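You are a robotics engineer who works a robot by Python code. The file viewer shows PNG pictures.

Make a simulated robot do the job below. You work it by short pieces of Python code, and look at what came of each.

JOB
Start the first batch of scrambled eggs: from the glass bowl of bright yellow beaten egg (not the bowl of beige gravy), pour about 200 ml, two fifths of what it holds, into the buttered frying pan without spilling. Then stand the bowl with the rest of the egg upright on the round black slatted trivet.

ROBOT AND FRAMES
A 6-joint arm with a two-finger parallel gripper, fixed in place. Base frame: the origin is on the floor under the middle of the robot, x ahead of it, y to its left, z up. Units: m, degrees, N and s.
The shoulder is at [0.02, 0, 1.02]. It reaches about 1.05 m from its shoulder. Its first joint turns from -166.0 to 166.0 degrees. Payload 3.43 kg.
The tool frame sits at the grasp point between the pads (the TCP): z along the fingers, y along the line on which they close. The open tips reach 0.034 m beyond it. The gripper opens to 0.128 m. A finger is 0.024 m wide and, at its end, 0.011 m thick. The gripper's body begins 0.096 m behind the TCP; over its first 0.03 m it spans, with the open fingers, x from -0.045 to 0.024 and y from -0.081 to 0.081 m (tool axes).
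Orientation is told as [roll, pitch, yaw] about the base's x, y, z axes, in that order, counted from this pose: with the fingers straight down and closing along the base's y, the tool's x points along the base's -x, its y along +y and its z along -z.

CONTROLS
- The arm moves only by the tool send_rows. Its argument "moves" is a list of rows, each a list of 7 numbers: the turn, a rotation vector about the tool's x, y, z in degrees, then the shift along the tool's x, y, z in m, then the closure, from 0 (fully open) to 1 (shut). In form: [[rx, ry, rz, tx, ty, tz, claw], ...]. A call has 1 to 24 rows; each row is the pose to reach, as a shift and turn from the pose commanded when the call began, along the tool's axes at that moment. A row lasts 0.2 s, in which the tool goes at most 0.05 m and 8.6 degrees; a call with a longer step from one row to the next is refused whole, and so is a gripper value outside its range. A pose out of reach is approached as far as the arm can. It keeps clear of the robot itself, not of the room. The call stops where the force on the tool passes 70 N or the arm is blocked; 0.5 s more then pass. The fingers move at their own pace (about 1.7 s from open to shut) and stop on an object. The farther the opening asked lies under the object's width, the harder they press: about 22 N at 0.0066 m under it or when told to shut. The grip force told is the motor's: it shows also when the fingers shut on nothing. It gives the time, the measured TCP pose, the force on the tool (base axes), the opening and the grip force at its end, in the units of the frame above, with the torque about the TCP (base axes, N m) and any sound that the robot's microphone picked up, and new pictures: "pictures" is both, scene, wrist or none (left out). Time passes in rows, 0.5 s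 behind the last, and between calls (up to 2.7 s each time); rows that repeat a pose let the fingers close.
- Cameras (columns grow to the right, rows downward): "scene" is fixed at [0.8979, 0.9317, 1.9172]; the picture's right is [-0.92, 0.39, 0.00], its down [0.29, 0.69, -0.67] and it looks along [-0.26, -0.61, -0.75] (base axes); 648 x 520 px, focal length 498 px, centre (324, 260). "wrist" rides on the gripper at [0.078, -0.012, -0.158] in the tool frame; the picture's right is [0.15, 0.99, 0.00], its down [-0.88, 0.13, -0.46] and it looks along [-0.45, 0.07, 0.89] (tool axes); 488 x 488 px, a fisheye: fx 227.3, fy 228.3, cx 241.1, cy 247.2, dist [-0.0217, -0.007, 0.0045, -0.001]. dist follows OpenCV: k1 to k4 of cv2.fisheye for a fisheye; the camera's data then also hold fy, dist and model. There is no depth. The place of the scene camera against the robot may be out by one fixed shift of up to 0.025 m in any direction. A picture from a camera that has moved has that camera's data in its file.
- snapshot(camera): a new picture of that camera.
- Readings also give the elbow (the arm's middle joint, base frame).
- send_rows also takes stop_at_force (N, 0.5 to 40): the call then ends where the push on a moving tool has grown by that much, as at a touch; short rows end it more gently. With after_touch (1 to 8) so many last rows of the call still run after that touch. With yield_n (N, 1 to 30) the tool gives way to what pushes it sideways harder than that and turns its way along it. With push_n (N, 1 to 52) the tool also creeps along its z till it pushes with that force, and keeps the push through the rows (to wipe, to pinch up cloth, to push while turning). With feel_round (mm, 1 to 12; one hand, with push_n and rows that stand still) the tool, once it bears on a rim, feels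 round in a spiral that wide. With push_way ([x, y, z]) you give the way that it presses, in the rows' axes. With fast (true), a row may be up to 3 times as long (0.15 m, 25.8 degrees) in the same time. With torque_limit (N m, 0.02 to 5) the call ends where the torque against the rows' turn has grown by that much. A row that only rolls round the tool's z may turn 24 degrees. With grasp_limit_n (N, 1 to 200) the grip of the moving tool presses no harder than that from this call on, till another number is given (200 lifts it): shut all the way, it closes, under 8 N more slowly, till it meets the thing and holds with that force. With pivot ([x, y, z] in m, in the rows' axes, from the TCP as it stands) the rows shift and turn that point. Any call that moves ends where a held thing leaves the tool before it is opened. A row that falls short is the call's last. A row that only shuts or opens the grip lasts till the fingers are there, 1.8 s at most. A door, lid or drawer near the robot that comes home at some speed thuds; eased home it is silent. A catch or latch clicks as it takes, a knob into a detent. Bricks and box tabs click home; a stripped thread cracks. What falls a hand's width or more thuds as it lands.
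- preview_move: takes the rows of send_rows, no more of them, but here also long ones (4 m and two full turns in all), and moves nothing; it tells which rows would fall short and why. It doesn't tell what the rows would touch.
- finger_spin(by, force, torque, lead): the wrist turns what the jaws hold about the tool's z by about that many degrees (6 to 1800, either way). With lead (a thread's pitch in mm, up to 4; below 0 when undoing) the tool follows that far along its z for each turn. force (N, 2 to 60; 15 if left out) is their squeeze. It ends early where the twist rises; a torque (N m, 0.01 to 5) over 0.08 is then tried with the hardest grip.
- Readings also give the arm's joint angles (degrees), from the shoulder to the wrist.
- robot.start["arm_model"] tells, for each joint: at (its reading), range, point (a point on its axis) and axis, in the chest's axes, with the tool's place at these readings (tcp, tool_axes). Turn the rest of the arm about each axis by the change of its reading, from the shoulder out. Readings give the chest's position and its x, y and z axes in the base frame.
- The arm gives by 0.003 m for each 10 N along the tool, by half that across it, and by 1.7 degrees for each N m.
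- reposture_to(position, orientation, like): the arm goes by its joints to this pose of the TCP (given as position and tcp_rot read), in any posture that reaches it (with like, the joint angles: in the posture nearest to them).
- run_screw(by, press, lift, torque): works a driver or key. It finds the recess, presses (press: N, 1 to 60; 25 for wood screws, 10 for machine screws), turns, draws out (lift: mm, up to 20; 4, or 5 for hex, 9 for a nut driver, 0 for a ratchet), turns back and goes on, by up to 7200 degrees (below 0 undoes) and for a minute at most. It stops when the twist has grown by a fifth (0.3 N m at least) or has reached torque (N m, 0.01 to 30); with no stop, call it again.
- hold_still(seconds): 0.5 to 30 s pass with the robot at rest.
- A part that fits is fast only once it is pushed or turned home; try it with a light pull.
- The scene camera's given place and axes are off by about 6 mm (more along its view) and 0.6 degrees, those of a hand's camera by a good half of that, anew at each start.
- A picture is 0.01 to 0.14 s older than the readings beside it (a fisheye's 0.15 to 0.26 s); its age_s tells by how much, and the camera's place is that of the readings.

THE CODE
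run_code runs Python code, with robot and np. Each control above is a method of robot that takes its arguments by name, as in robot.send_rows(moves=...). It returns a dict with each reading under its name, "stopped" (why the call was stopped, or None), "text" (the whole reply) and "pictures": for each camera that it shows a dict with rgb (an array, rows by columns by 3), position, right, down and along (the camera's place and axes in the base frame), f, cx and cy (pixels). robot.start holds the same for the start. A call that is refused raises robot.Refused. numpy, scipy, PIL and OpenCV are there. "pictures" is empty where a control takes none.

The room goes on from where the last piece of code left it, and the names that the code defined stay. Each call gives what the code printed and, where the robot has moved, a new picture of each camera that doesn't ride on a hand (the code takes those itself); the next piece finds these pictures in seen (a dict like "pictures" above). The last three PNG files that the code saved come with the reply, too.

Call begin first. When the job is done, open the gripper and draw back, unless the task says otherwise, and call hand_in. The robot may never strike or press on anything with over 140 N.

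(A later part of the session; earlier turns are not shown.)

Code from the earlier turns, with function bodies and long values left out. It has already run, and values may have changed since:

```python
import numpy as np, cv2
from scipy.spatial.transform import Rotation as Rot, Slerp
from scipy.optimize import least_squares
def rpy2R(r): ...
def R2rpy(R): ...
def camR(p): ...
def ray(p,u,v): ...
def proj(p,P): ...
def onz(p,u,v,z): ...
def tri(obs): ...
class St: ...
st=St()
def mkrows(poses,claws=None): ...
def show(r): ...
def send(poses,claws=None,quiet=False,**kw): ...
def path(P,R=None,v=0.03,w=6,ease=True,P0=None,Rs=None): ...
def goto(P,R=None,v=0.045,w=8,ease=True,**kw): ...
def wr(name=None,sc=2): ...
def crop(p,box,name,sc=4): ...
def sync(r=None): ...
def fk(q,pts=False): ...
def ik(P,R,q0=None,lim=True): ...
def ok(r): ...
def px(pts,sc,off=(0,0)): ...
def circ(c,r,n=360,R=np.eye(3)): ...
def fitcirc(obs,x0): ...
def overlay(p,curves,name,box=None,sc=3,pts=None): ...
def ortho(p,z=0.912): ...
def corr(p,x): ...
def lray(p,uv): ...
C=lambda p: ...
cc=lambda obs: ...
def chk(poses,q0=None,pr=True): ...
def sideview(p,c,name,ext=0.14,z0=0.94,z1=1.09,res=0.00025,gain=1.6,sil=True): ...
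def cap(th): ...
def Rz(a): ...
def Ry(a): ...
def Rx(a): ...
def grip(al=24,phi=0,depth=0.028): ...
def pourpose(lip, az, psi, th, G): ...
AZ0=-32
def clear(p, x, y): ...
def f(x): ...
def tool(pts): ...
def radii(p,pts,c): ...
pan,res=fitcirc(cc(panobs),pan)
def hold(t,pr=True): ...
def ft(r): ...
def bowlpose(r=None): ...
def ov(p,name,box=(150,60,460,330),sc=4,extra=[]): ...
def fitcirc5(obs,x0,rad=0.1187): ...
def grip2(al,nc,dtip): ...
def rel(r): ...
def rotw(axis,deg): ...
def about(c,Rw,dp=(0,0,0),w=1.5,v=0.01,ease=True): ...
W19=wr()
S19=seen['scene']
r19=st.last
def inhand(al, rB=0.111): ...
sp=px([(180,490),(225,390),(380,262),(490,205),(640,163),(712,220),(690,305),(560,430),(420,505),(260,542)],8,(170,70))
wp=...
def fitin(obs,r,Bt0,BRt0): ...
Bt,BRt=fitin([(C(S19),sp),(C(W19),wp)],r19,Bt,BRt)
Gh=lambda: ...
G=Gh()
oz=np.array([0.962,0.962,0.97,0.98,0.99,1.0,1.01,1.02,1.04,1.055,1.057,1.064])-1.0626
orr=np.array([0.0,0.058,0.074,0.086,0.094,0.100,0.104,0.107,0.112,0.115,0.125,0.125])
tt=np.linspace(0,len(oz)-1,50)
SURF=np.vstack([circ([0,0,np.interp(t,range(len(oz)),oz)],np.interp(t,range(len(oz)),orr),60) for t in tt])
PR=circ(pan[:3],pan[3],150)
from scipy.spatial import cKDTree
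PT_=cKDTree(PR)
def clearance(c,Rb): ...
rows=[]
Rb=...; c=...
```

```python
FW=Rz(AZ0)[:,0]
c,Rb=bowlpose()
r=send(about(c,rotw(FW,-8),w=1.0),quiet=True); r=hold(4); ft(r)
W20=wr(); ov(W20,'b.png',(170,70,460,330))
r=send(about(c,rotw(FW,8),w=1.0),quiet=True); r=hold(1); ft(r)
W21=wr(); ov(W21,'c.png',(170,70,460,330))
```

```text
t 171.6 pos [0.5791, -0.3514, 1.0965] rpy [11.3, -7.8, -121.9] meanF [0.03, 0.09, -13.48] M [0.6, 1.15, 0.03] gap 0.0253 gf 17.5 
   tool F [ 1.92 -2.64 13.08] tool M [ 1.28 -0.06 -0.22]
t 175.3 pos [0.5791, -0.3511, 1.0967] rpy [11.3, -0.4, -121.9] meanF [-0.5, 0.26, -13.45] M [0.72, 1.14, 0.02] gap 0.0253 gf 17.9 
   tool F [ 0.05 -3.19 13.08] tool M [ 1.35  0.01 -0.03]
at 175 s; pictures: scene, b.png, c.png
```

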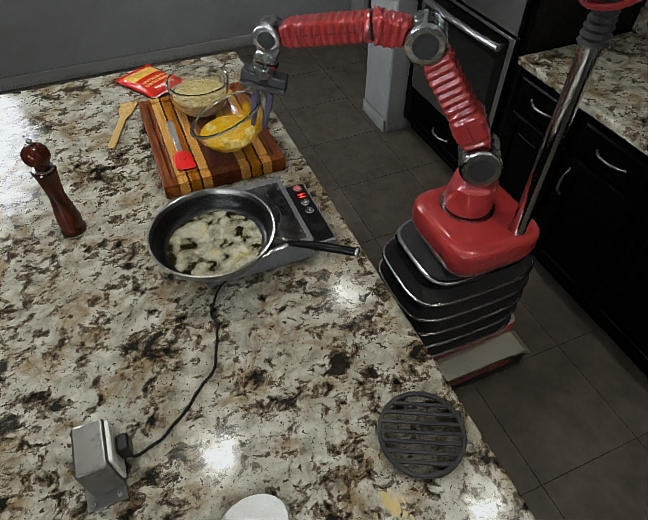

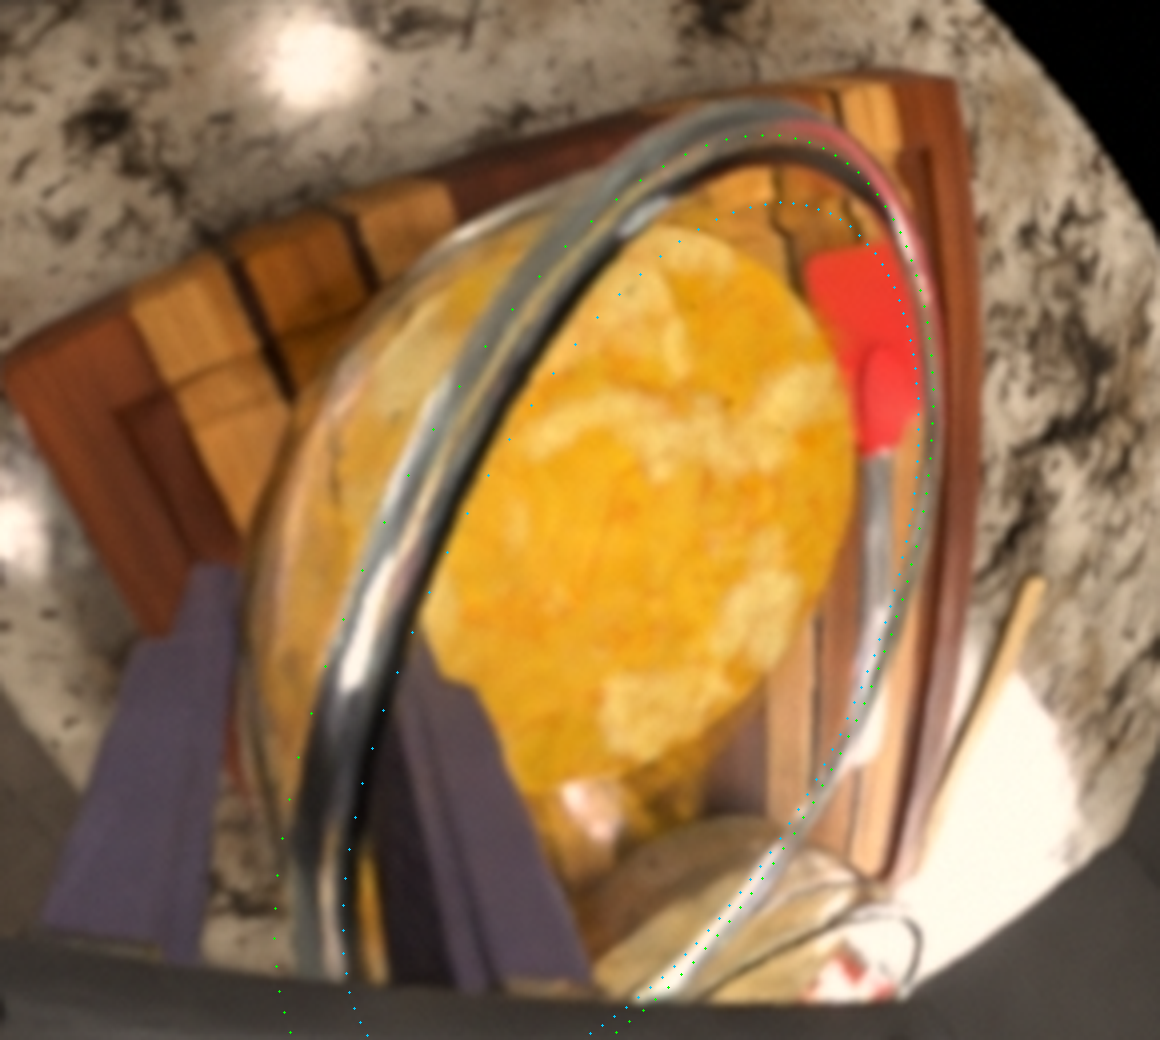

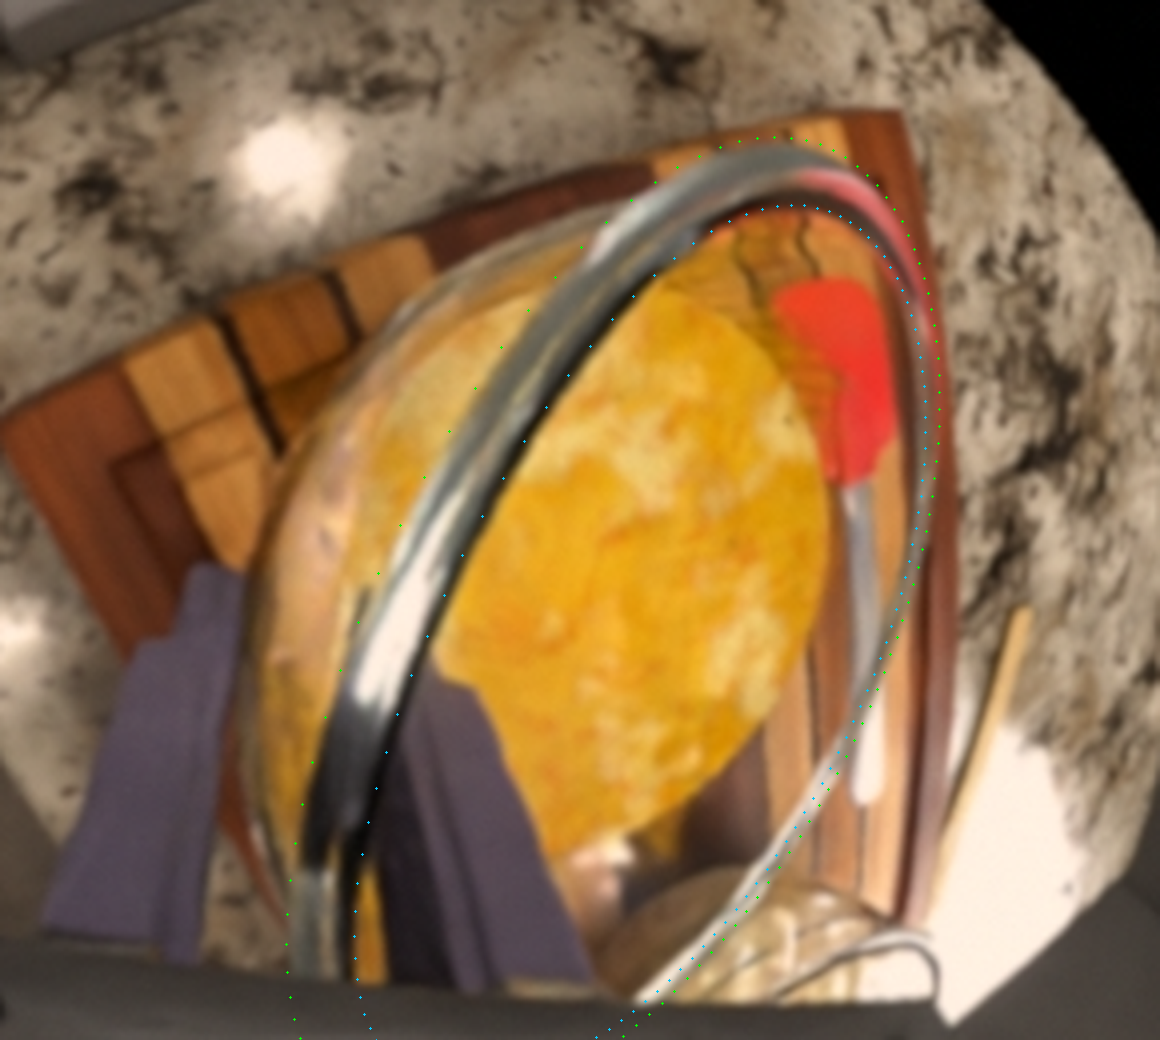

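```python
PSI,AZ=5,40; LIP=np.array([0.782,0.04])
def bowl2tool(c,Rb): R=Rb@BRt.T; return np.array(c)-R@Bt,R
def cmdbowl(): return st.p+st.R@Bt,st.R@BRt
def pour(th,lipz=None):
    if lipz is None: lipz=np.interp(th,[10,20,30,35,40,46,50],[1.16,1.138,1.114,1.103,1.094,1.085,1.08])
    return pourpose([*LIP,lipz],AZ,PSI,th,Gh())
q=[0,40,0,30,-10,100,40]
for th in (12,20,25,30,33,36,40,43,46,48):
    P,R,c,Rb=pour(th); q,e=ik(P,R,q); cl,low=clearance(c,Rb)
    print(th,P.round(3),c.round(3),q.round(0),round(e,1),'clear',round(cl,3),'low',low.round(3),round(np.hypot(*(low-pan[:3])[:2]),3))
def bpath(c1,Rb1,n=24,start=None):
    c0,Rb0=start or cmdbowl(); 
    def dec(Rb):
        az=np.degrees(np.arctan2(-Rb[0,1],Rb[1,1])); return az,Rot.from_matrix(Rz(-az)@Rb).as_rotvec()
    a0,t0=dec(Rb0); a1,t1=dec(Rb1); out=[]
    for i in range(1,n+1):
        a=(1-np.cos(np.pi*i/n))/2
        out.append(bowl2tool(c0+(np.array(c1)-c0)*a,Rz(a0+(a1-a0)*a)@Rot.from_rotvec(t0+(t1-t0)*a).as_matrix()))
    return out
WP=[([0.67,-0.40,1.185],Rz(-30)@Ry(10)),([0.68,-0.27,1.185],Rz(-5)@Ry(10)),([0.685,-0.14,1.185],Rz(18)@Ry(10)),pour(12)[2:]]
s0=cmdbowl(); allp=[]
for w_ in WP: allp+=bpath(*w_,start=s0); s0=(np.array(w_[0]),w_[1])
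chk(allp[::3]); print(min(clearance(P+R@Bt,R@BRt)[0] for P,R in allp))
r=send(bpath(*WP[0]),quiet=True); r=hold(1); ft(r)
```

```text
12 [ 0.605 -0.1    1.165] [ 0.689 -0.038  1.181] [16. 13.  0. 83. 17. 70. 34.] 0.0 clear 0.034 low [ 0.717 -0.013  1.071] 0.111
20 [ 0.608 -0.098  1.179] [ 0.693 -0.035  1.18 ] [13. 16.  0. 75.  9. 79. 40.] 0.0 clear 0.029 low [ 0.709 -0.02   1.066] 0.121
25 [ 0.611 -0.095  1.186] [ 0.696 -0.032  1.178] [11. 19.  0. 70.  5. 84. 43.] 0.0 clear 0.025 low [ 0.705 -0.023  1.063] 0.126
30 [ 0.616 -0.091  1.192] [ 0.7   -0.029  1.176] [ 9. 22.  0. 64.  1. 90. 45.] 0.0 clear 0.022 low [ 0.713 -0.016  1.059] 0.117
33 [ 0.619 -0.088  1.197] [ 0.702 -0.027  1.175] [ 8. 24.  0. 60. -1. 94. 46.] 0.0 clear 0.021 low [ 0.711 -0.018  1.057] 0.119
36 [ 0.623 -0.085  1.201] [ 0.705 -0.024  1.174] [ 7. 27.  0. 55. -4. 98. 47.] 0.0 clear 0.02 low [ 0.709 -0.02   1.056] 0.121
40 [ 0.629 -0.08   1.208] [ 0.709 -0.021  1.174] [  5.  31.   0.  48.  -7. 104.  48.] 0.0 clear 0.02 low [ 0.717 -0.012  1.055] 0.112
43 [ 0.633 -0.076  1.214] [ 0.713 -0.018  1.174] [  4.  35.   0.  41.  -9. 109.  48.] 0.0 clear 0.021 low [ 0.716 -0.014  1.055] 0.113
46 [ 0.639 -0.072  1.219] [ 0.716 -0.015  1.174] [  2.  39.   0.  33. -12. 115.  47.] 0.0 clear 0.021 low [ 0.714 -0.015  1.055] 0.115
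48 [ 0.642 -0.069  1.223] [ 0.718 -0.013  1.175] [  2.  39.   0.  33. -13. 115.  47.] 8.5 clear 0.022 low [ 0.716 -0.013  1.056] 0.113
maxerr 0.0 min [17. 10.  0. 73.  0. 61. 35.] max [32. 26.  0. 87. 17. 70. 90.] maxstep [1. 2. 0. 2. 2. 2. 5.]
0.03333311837153856
t 181.6 pos [0.5805, -0.3489, 1.1655] rpy [23.5, 0.1, -120.1] meanF [-0.04, 0.01, -13.43] M [0.66, 1.21, -0.03] gap 0.0255 gf 18.5 
   tool F [-0.03 -5.39 12.3 ] tool M [ 1.38 -0.05  0.02]
at 182 s; pictures: scene
```

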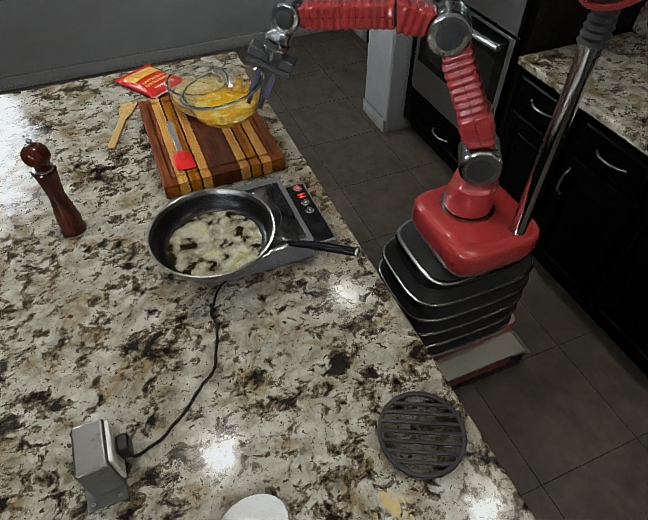

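```python
for PSI,AZ,LIP in ((6,47,np.array([0.772,0.04])),(6,52,np.array([0.768,0.04])),(7,50,np.array([0.772,0.04]))):
  print(PSI,AZ,LIP)
  for th in (36,43,46,49):
    P,R,c,Rb=pour(th); q,e=ik(P,R,q); cl,low=clearance(c,Rb)
    print('  ',th,q.round(0),round(e,1),'clear',round(cl,3),round(np.hypot(*(low-pan[:3])[:2]),3))
for w_ in WP[1:3]:
    r=send(bpath(*w_),quiet=True); r=hold(0.5); ft(r)
    if abs(r['finger_gap']-0.0255)>0.001 or r['mean force'][2]>-12.5: break
W22=wr(); ov(W22,'b.png',(170,70,460,330))
```

```text
6 47 [0.772 0.04 ]
   36 [ 8. 28.  0. 54. -4. 97. 40.] 0.0 clear 0.019 0.125
   43 [  5.  34.   0.  42. -10. 107.  41.] 0.0 clear 0.019 0.117
   46 [  3.  38.   0.  35. -13. 112.  40.] 0.0 clear 0.02 0.119
   49 [  2.  41.   0.  31. -15. 115.  40.] 5.9 clear 0.021 0.117
6 52 [0.768 0.04 ]
   36 [ 9. 30.  0. 51. -4. 98. 33.] 0.0 clear 0.018 0.125
   43 [  6.  36.   0.  40. -10. 107.  35.] 0.0 clear 0.019 0.117
   46 [  4.  40.   0.  33. -13. 112.  34.] 0.0 clear 0.02 0.118
   49 [  3.  42.   0.  28. -16. 115.  34.] 4.6 clear 0.021 0.117
7 50 [0.772 0.04 ]
   36 [ 8. 29.  0. 53. -4. 97. 37.] 0.0 clear 0.019 0.122
   43 [  5.  35.   0.  41. -11. 106.  38.] 0.0 clear 0.02 0.114
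   46 [  4.  39.   0.  34. -13. 111.  38.] 0.0 clear 0.02 0.115
   49 [  2.  42.   0.  29. -16. 115.  37.] 3.9 clear 0.022 0.114
t 187.4 pos [0.5769, -0.2629, 1.1668] rpy [23.5, 0.0, -95.3] meanF [0.05, -0.33, -13.34] M [0.09, 1.33, -0.02] gap 0.0255 gf 18.3 
   tool F [-0.32 -5.25 12.27] tool M [ 1.33 -0.04  0.01]
t 193.8 pos [0.589, -0.1729, 1.167] rpy [23.6, 0.0, -72.4] meanF [0.06, -0.28, -13.71] M [-0.43, 1.24, 0.01] gap 0.0255 gf 18.0 
   tool F [-0.29 -5.51 12.55] tool M [ 1.31 -0.03 -0.02]
at 194 s; pictures: scene, b.png
```

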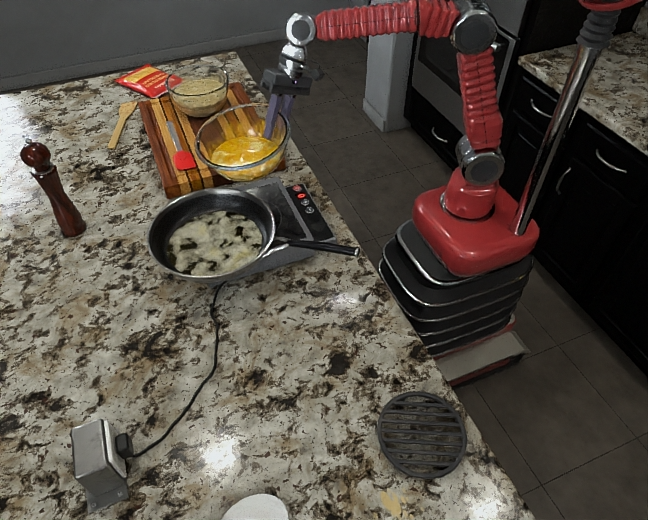

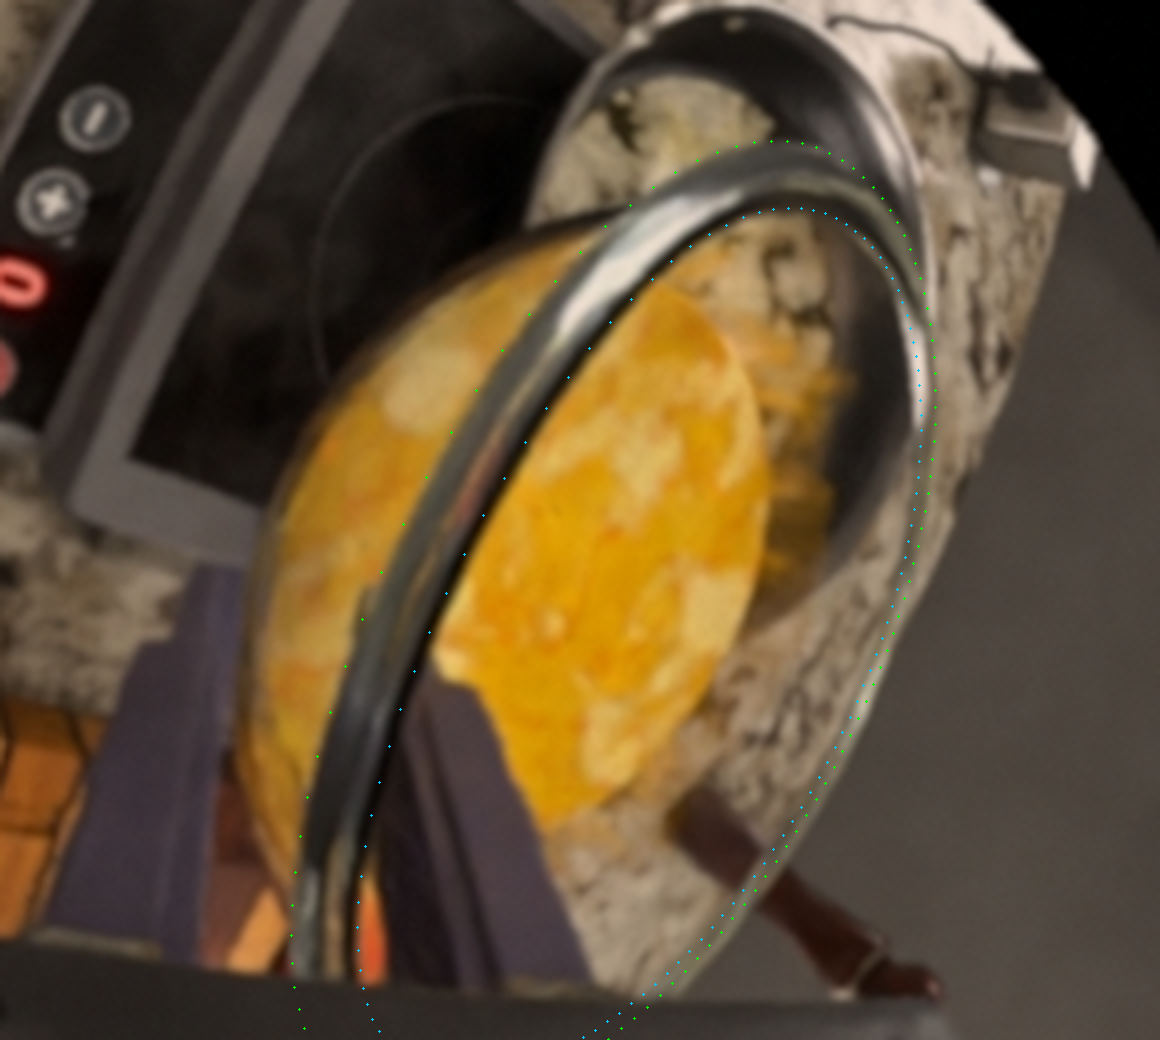

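```python
PSI,AZ,LIP=6,47,np.array([0.772,0.04])
def state(r=None):
    c,Rb=bowlpose(r); n=Rb[:,2]; th=np.degrees(np.arccos(n[2])); d=np.array([0,0,-1.])+n*n[2]; d/=np.linalg.norm(d)
    cl,low=clearance(c,Rb)
    print('   tilt %.1f lip'%th,(c+0.125*d).round(3),'clear %.3f'%cl,'cmd-meas',(st.p-np.array((r or st.last)['position'])).round(4),'q',(r or st.last)['joint angles'])
def tilt(t0,t1,n):
    out=[]
    for i in range(1,n+1):
        a=(1-np.cos(np.pi*i/n))/2; out.append(pour(t0+(t1-t0)*a)[:2])
    return out
r=send(bpath(*pour(12)[2:]),quiet=True); r=hold(1); state()
sync()
r=send(bpath(*pour(26)[2:]),quiet=True); r=hold(2); state()
r=hold(20); ft(r); Wref=-r['mean force'][2]
W23=wr(); ov(W23,'b.png',(170,40,460,330),extra=[circ(pan[:3],pan[3],120)])
Sx=robot.snapshot(camera='scene')['pictures']['scene']; c,Rb=bowlpose()
overlay(C(Sx),[circ(c,0.1187,60,Rb)],'a.png',(130,90,380,300),4)
```

```text
t 199.9 pos [0.6124, -0.1191, 1.166] rpy [21.7, -1.2, -49.1] meanF [0.17, 0.06, -13.48] M [-0.89, 1.04, 0.03] gap 0.0257 gf 18.9 
   tilt 11.8 lip [0.772 0.041 1.157] clear 0.034 cmd-meas [-0.0001 -0.     -0.0011] q [18.6, 15.4, 0.0, 79.2, 18.7, 73.9, 26.9]
t 207.1 pos [0.6198, -0.1116, 1.187] rpy [7.4, -2.7, -48.5] meanF [-0.07, -0.07, -13.59] M [-0.88, 0.95, 0.01] gap 0.025 gf 17.9 
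   tilt 26.2 lip [0.773 0.042 1.122] clear 0.023 cmd-meas [-0.0014 -0.001   0.0001] q [12.4, 21.0, 0.0, 66.0, 4.4, 86.3, 35.8]
t 227.1 pos [0.6198, -0.1116, 1.187] rpy [7.4, -2.7, -48.5] meanF [0.02, -0.03, -13.44] M [-0.91, 0.97, 0.04] gap 0.025 gf 17.7 
   tool F [ 0.6  -1.73 13.31] tool M [ 1.33 -0.03 -0.11]
at 227 s; pictures: scene, b.png, a.png
```

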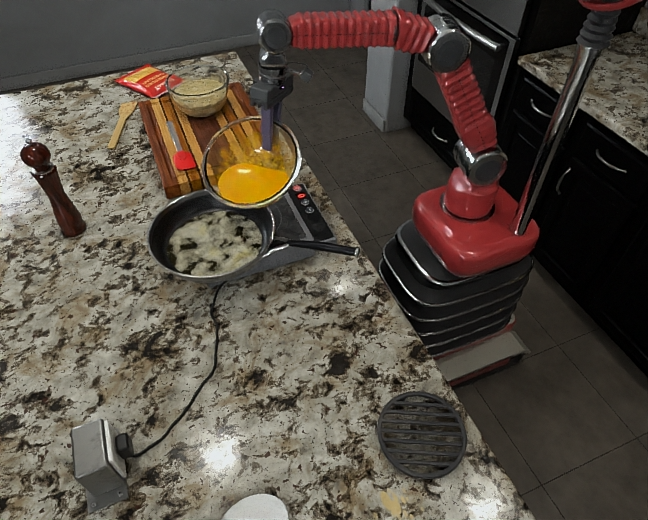

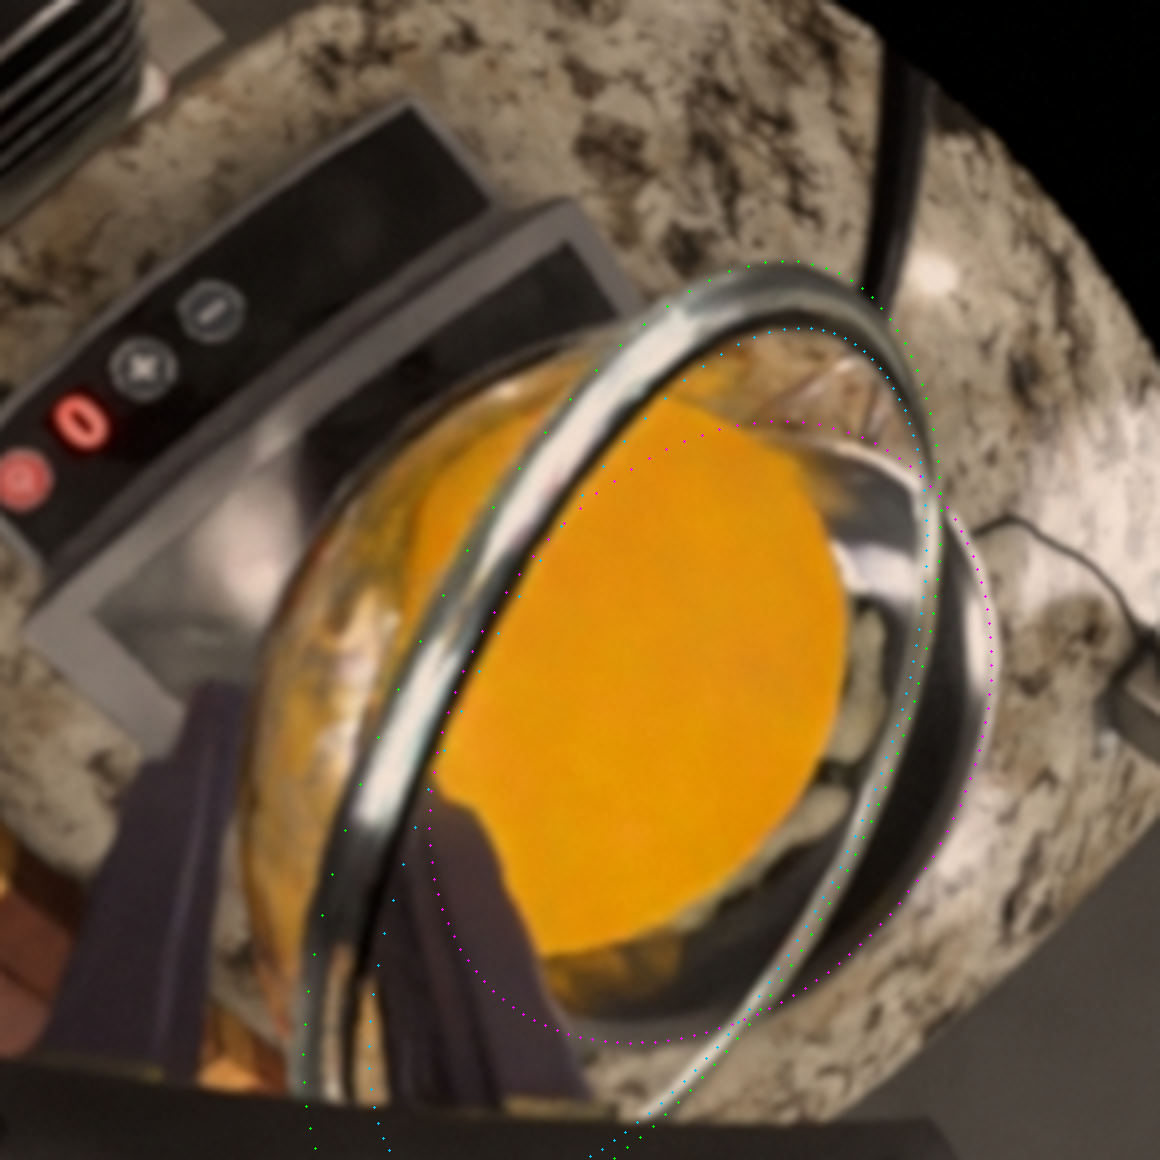

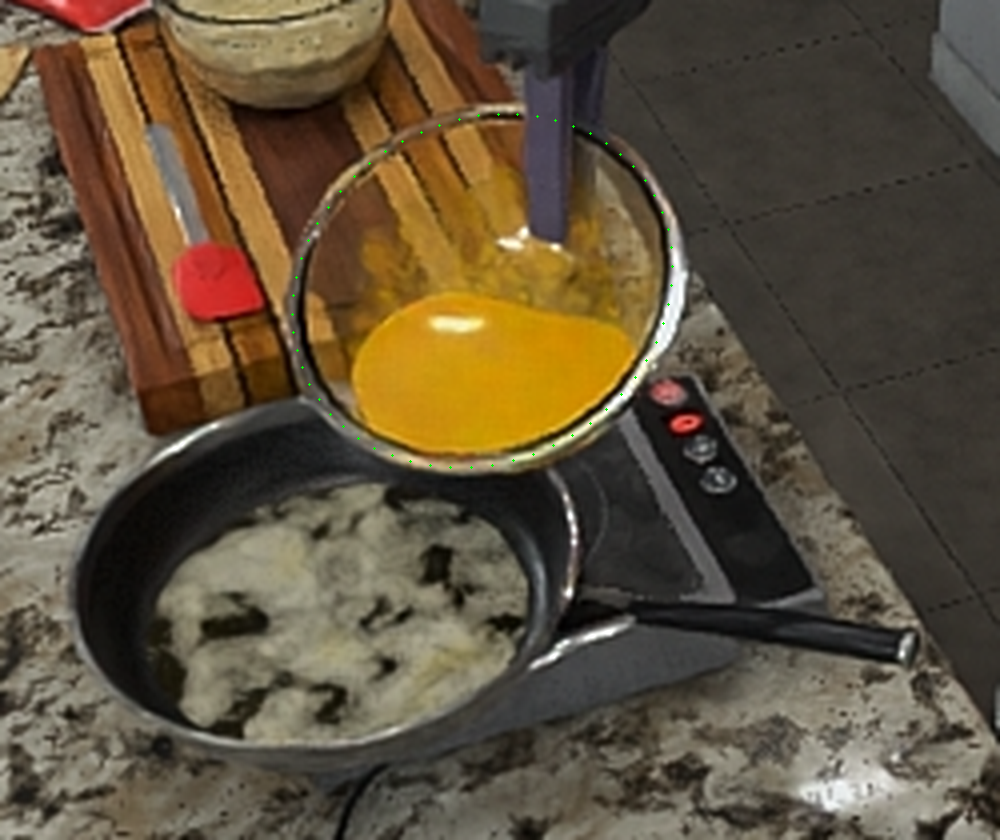

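```python
TH=26
def step(t1,n=8,h=2):
    global TH
    r=send(tilt(TH,t1,n),quiet=True); TH=t1
    if 'short' in r['text'] or 'sound' in r['text']: print(r['text'])
    r=hold(h); ml=(13.46+r['mean force'][2])/9.81/1.03*1000
    print('   TH',TH,'poured ~%.0f ml'%ml); state(); return ml
def look():
    global Wl,Sx
    Wl=wr(); ov(Wl,'b.png',(170,40,460,330),extra=[circ(pan[:3],pan[3],120)])
    Sx=robot.snapshot(camera='scene')['pictures']['scene']; c,Rb=bowlpose()
    crop(Sx,(130,90,380,300),'a.png',4)
step(31,12); step(34,10)
look()
```

```text
t 232.8 pos [0.6224, -0.1075, 1.194] rpy [2.6, -2.7, -48.3] meanF [0.07, -0.09, -13.39] M [-0.85, 0.91, -0.04] gap 0.0243 gf 20.7 
   TH 31 poured ~7 ml
   tilt 31.0 lip [0.773 0.041 1.111] clear 0.020 cmd-meas [ 0.0003 -0.0005 -0.0001] q [10.2, 24.1, 0.0, 60.3, 0.3, 91.8, 38.0]
t 237.1 pos [0.6258, -0.1051, 1.1993] rpy [-0.5, -3.2, -47.9] meanF [-0.1, -0.11, -13.55] M [-0.82, 0.89, 0.02] gap 0.0243 gf 20.2 
   TH 34 poured ~-9 ml
   tilt 34.1 lip [0.772 0.04  1.105] clear 0.020 cmd-meas [ 0.      0.0005 -0.0011] q [8.7, 26.0, 0.0, 56.7, -2.5, 95.0, 39.0]
at 237 s; pictures: scene, b.png, a.png
```

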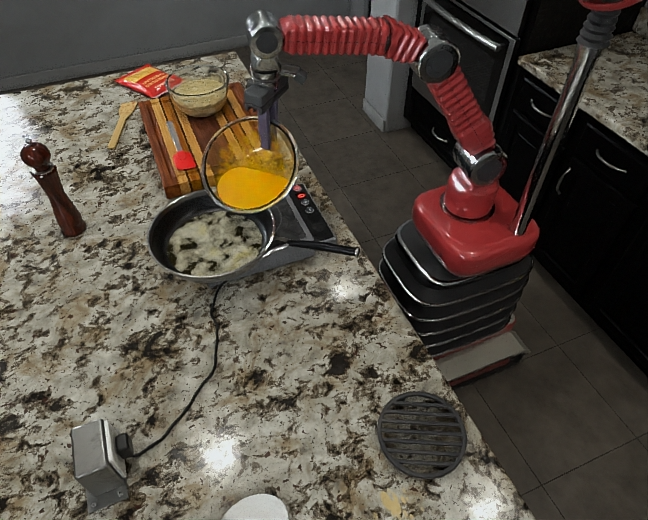

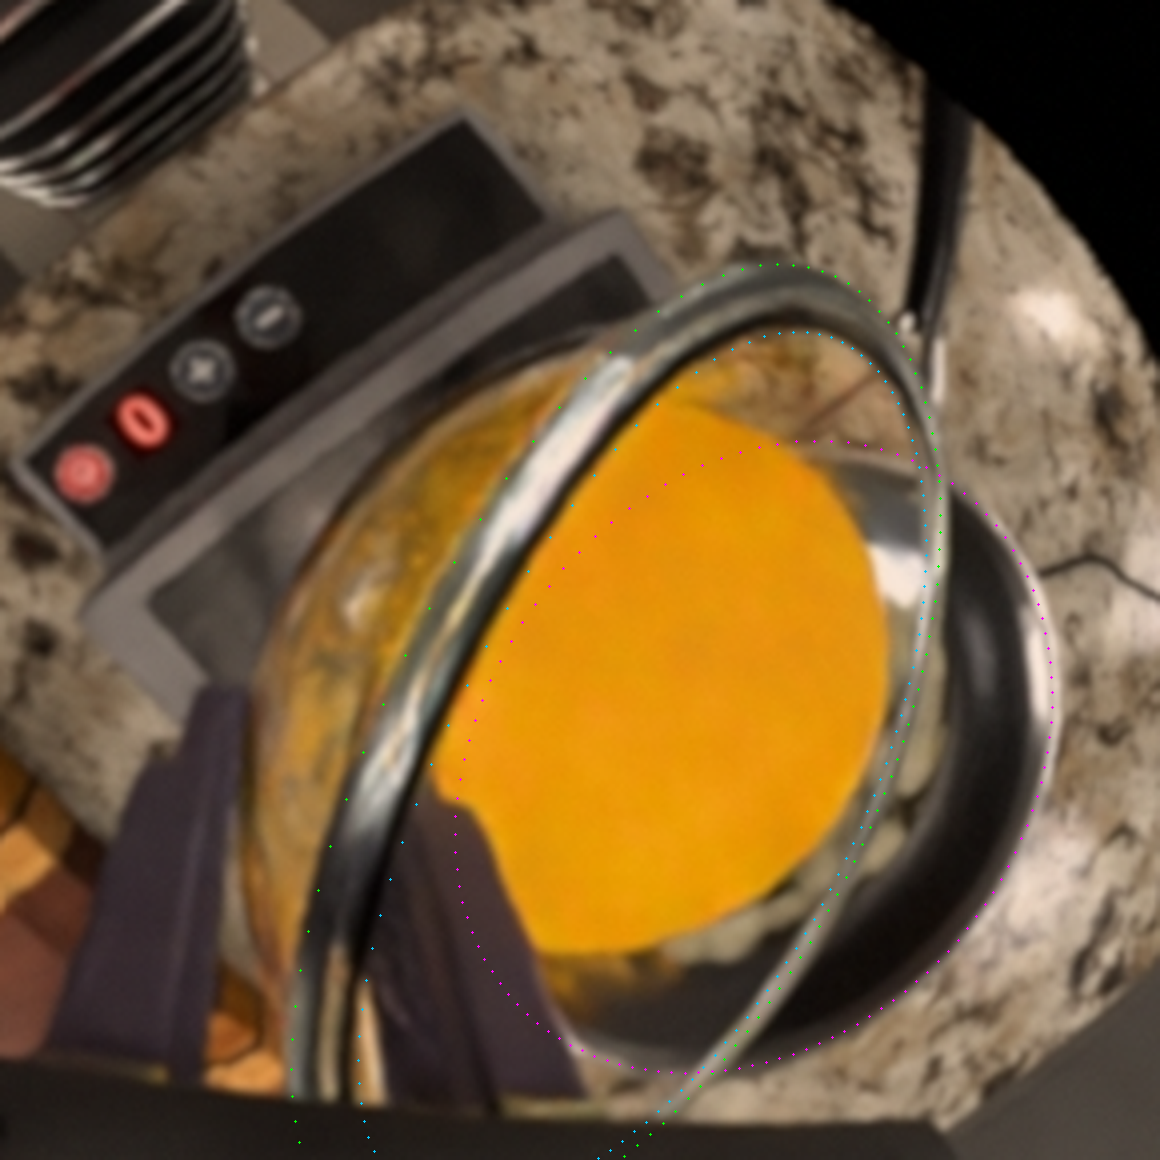

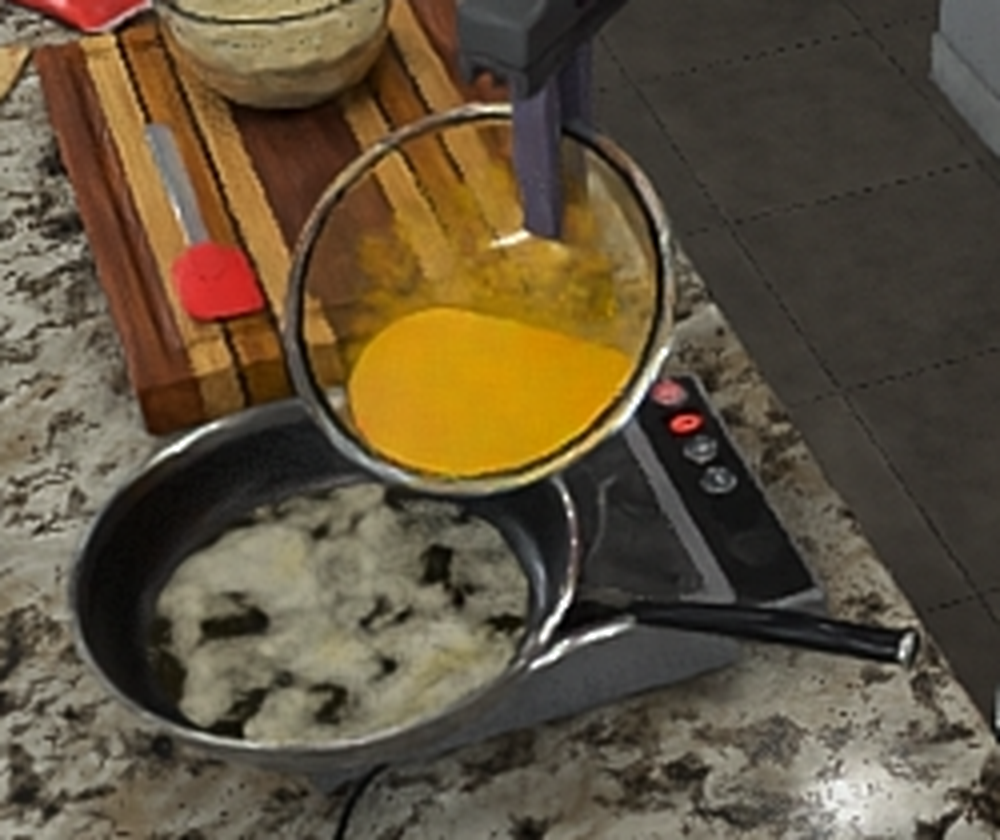

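```python
Bt0,BRt0=Bt.copy(),BRt.copy()
def upd(gap):
    global Bt,BRt
    d=np.degrees((0.0253-gap)/0.070); B=np.array([0,0.0127,-0.040]); Q=Rx(-d)
    Bt=np.array([0,gap/2,-0.040])+Q@(Bt0-B); BRt=Q@BRt0; return d
print(upd(st.last['finger_gap'])); state()
def step(t1,n=8,h=2):
    global TH
    tgt=pour(t1); q,e=ik(tgt[0],tgt[1])
    if e>0.5 or q[5]>114: print('unreachable',q,e); return None
    r=send(bpath(tgt[2],tgt[3],n=n),quiet=True); TH=t1
    if 'short' in r['text'] or 'sound' in r['text']: print(r['text'])
    r=hold(h); ml=(13.46+r['mean force'][2])/9.81/1.03*1000; d=upd(r['finger_gap'])
    print('   TH',TH,'poured ~%.0f ml'%ml,'in-hand turn %.1f'%d); state(); return ml
ml=step(36,8)
if ml<30: ml=step(38,8)
look()
```

```text
0.8185111359011767
   tilt 33.3 lip [0.773 0.042 1.108] clear 0.021 cmd-meas [ 0.      0.0005 -0.0011] q [8.7, 26.0, 0.0, 56.7, -2.5, 95.0, 39.0]
t 241.4 pos [0.6304, -0.1007, 1.201] rpy [-3.4, -3.2, -47.9] meanF [0.0, -0.09, -13.56] M [-0.8, 0.87, -0.01] gap 0.0243 gf 19.6 
   TH 36 poured ~-10 ml in-hand turn 0.8
   tilt 36.2 lip [0.775 0.042 1.099] clear 0.018 cmd-meas [-0.0023 -0.0014  0.0005] q [7.5, 28.3, 0.0, 52.7, -4.7, 98.6, 39.8]
t 245.5 pos [0.6319, -0.0991, 1.204] rpy [-5.2, -3.4, -47.8] meanF [0.18, 0.02, -13.62] M [-0.79, 0.88, 0.0] gap 0.0243 gf 19.9 
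   TH 38 poured ~-16 ml in-hand turn 0.8
   tilt 38.0 lip [0.774 0.041 1.096] clear 0.018 cmd-meas [-0.0013 -0.0004  0.0009] q [6.7, 29.9, 0.0, 50.1, -6.3, 100.8, 40.2]
at 246 s; pictures: scene, b.png, a.png
```

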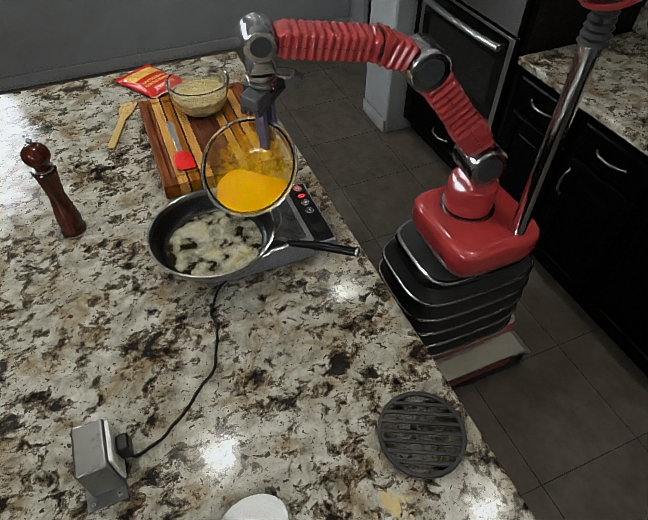

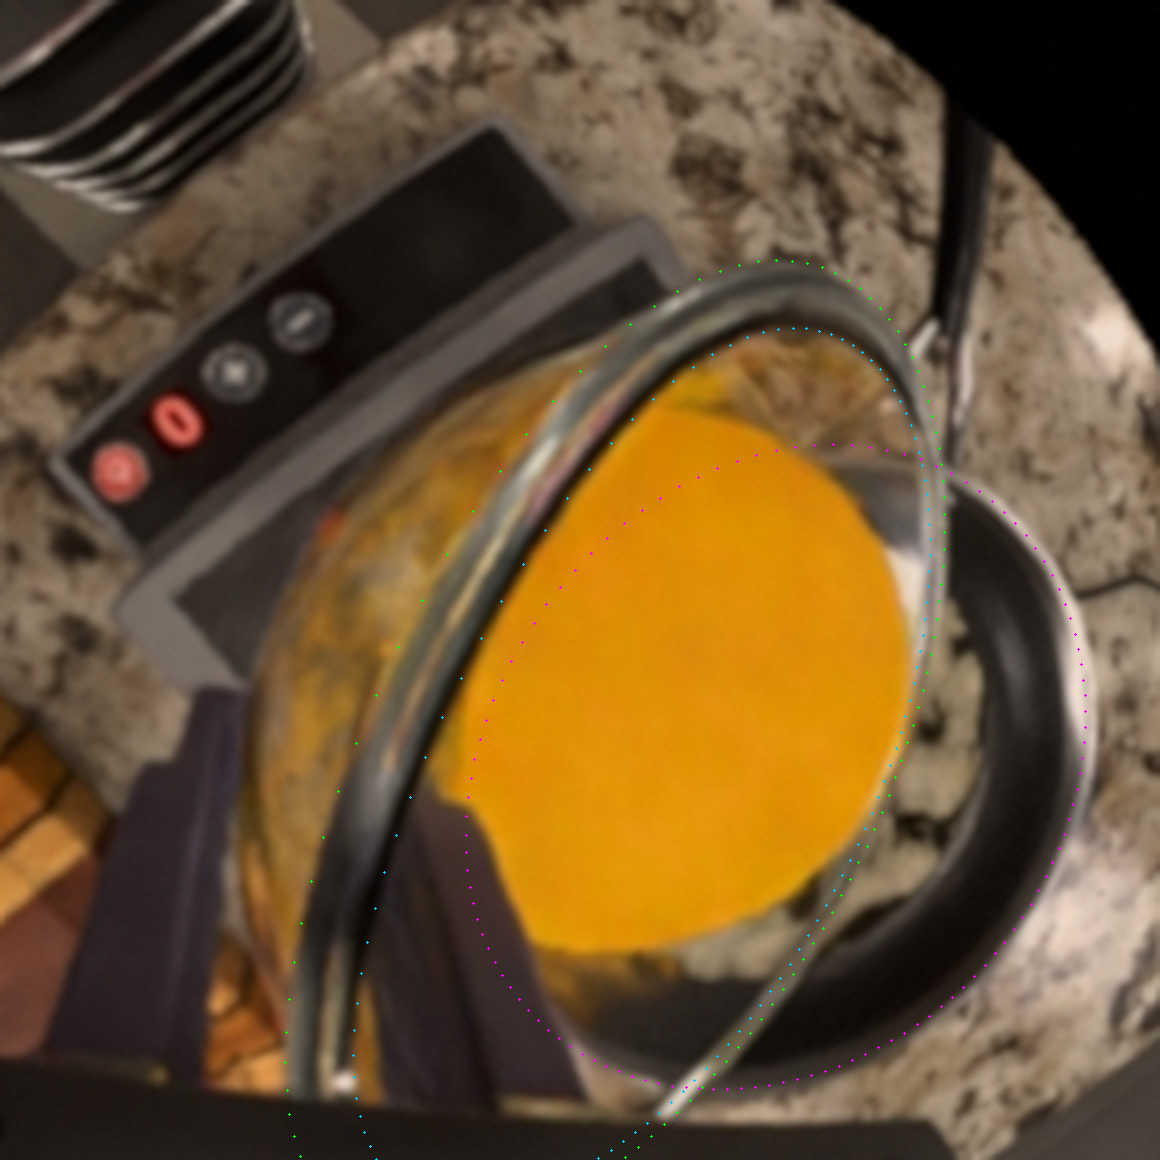

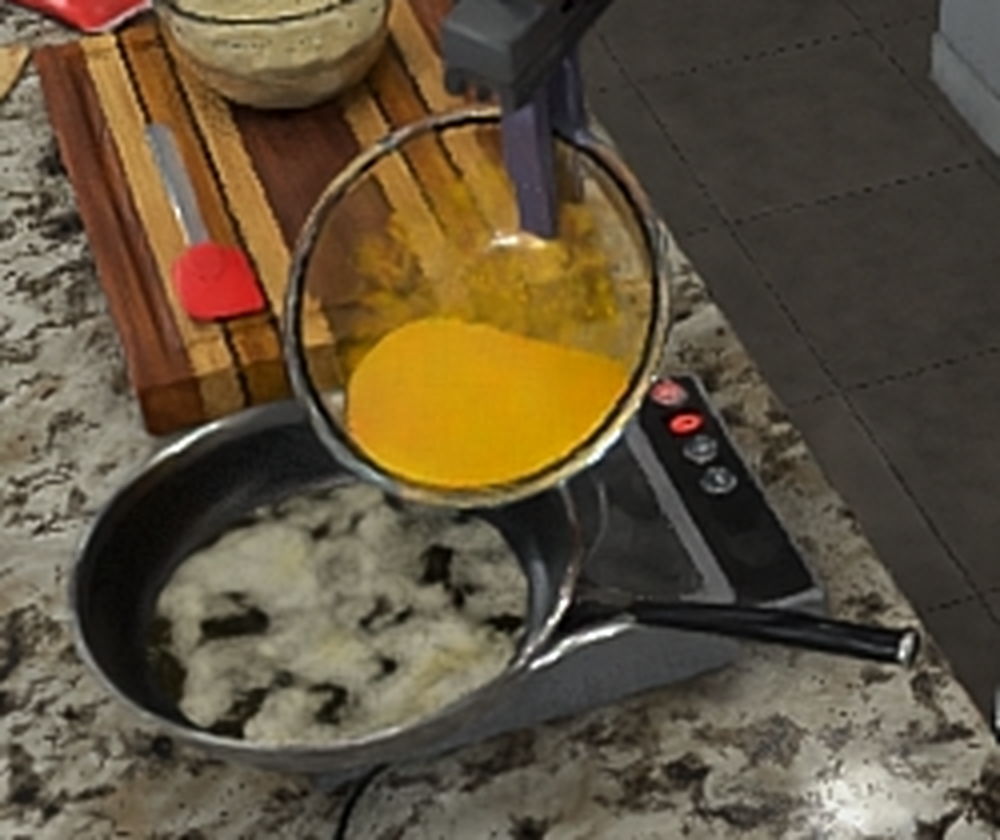

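```python
gap_now=st.last['finger_gap']
for gap in (0.0243,0.020,0.0155):
  d=upd(gap)
  for psi,az,lx,ly in ((6,47,0.772,0.04),(8,50,0.765,0.04),(8,50,0.755,0.04),(10,55,0.755,0.04),(10,55,0.745,0.04),(12,60,0.745,0.04)):
    P,R,c,Rb=pourpose([lx,ly,1.083],az,psi,48,Gh()); q,e=ik(P,R); cl,low=clearance(c,Rb)
    print(round(d,1),(psi,az,lx,ly),q.round(0)[3:6],round(e,1),'clear',round(cl,3),round(np.hypot(*(low-pan[:3])[:2]),3))
upd(gap_now)
```

```text
0.8 (6, 47, 0.772, 0.04) [ 31. -15. 115.] 4.3 clear 0.021 0.117
0.8 (8, 50, 0.765, 0.04) [ 34. -16. 113.] 0.0 clear 0.019 0.119
0.8 (8, 50, 0.755, 0.04) [ 39. -16. 111.] 0.0 clear 0.017 0.129
0.8 (10, 55, 0.755, 0.04) [ 39. -17. 108.] 0.0 clear 0.018 0.128
0.8 (10, 55, 0.745, 0.04) [ 44. -17. 107.] 0.0 clear 0.016 0.138
0.8 (12, 60, 0.745, 0.04) [ 44. -18. 104.] 0.0 clear 0.017 0.131
4.3 (6, 47, 0.772, 0.04) [ 33. -18. 115.] 12.4 clear 0.021 0.117
4.3 (8, 50, 0.765, 0.04) [ 32. -19. 115.] 4.2 clear 0.019 0.119
4.3 (8, 50, 0.755, 0.04) [ 35. -19. 115.] 0.0 clear 0.017 0.129
4.3 (10, 55, 0.755, 0.04) [ 36. -20. 112.] 0.0 clear 0.018 0.128
4.3 (10, 55, 0.745, 0.04) [ 41. -20. 110.] 0.0 clear 0.016 0.138
4.3 (12, 60, 0.745, 0.04) [ 41. -21. 107.] 0.0 clear 0.017 0.131
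8.0 (6, 47, 0.772, 0.04) [ 35. -21. 115.] 20.9 clear 0.021 0.117
8.0 (8, 50, 0.765, 0.04) [ 34. -22. 115.] 12.3 clear 0.019 0.119
8.0 (8, 50, 0.755, 0.04) [ 36. -22. 115.] 7.5 clear 0.017 0.129
8.0 (10, 55, 0.755, 0.04) [ 32. -23. 115.] 1.2 clear 0.018 0.128
8.0 (10, 55, 0.745, 0.04) [ 37. -23. 113.] 0.0 clear 0.016 0.138
8.0 (12, 60, 0.745, 0.04) [ 38. -24. 110.] 0.0 clear 0.017 0.131
at 246 s; pictures: none, as the robot has not moved
```

```python
PSI,AZ,LIP=8,50,np.array([0.763,0.04])
def pour(th,lipz=None):
    if lipz is None: lipz=np.interp(th,[10,20,30,35,40,46,50],[1.16,1.14,1.118,1.107,1.097,1.087,1.082])
    return pourpose([*LIP,lipz],AZ,PSI,th,Gh())
ml=step(37.5,12,1)
ml=step(41,8,1)
look()
```

```text
t 249.3 pos [0.626, -0.1036, 1.2064] rpy [-4.5, -4.7, -46.3] meanF [0.11, -0.1, -13.48] M [-0.79, 0.86, 0.01] gap 0.0243 gf 19.6 
   TH 37.5 poured ~-2 ml in-hand turn 0.8
   tilt 37.4 lip [0.763 0.043 1.101] clear 0.020 cmd-meas [ 0.0001 -0.0014  0.0009] q [7.0, 27.5, 0.0, 53.4, -6.5, 98.2, 38.5]
t 252.4 pos [0.6303, -0.0985, 1.2105] rpy [-8.0, -5.2, -46.2] meanF [0.25, -0.4, -13.55] M [-0.74, 0.8, 0.01] gap 0.0241 gf 19.9 
   TH 41 poured ~-9 ml in-hand turn 1.0
   tilt 40.8 lip [0.764 0.042 1.093] clear 0.018 cmd-meas [ 0.0001 -0.0013  0.0021] q [5.3, 30.4, 0.0, 48.3, -9.7, 102.4, 39.2]
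at 254 s; pictures: scene, b.png, a.png
```

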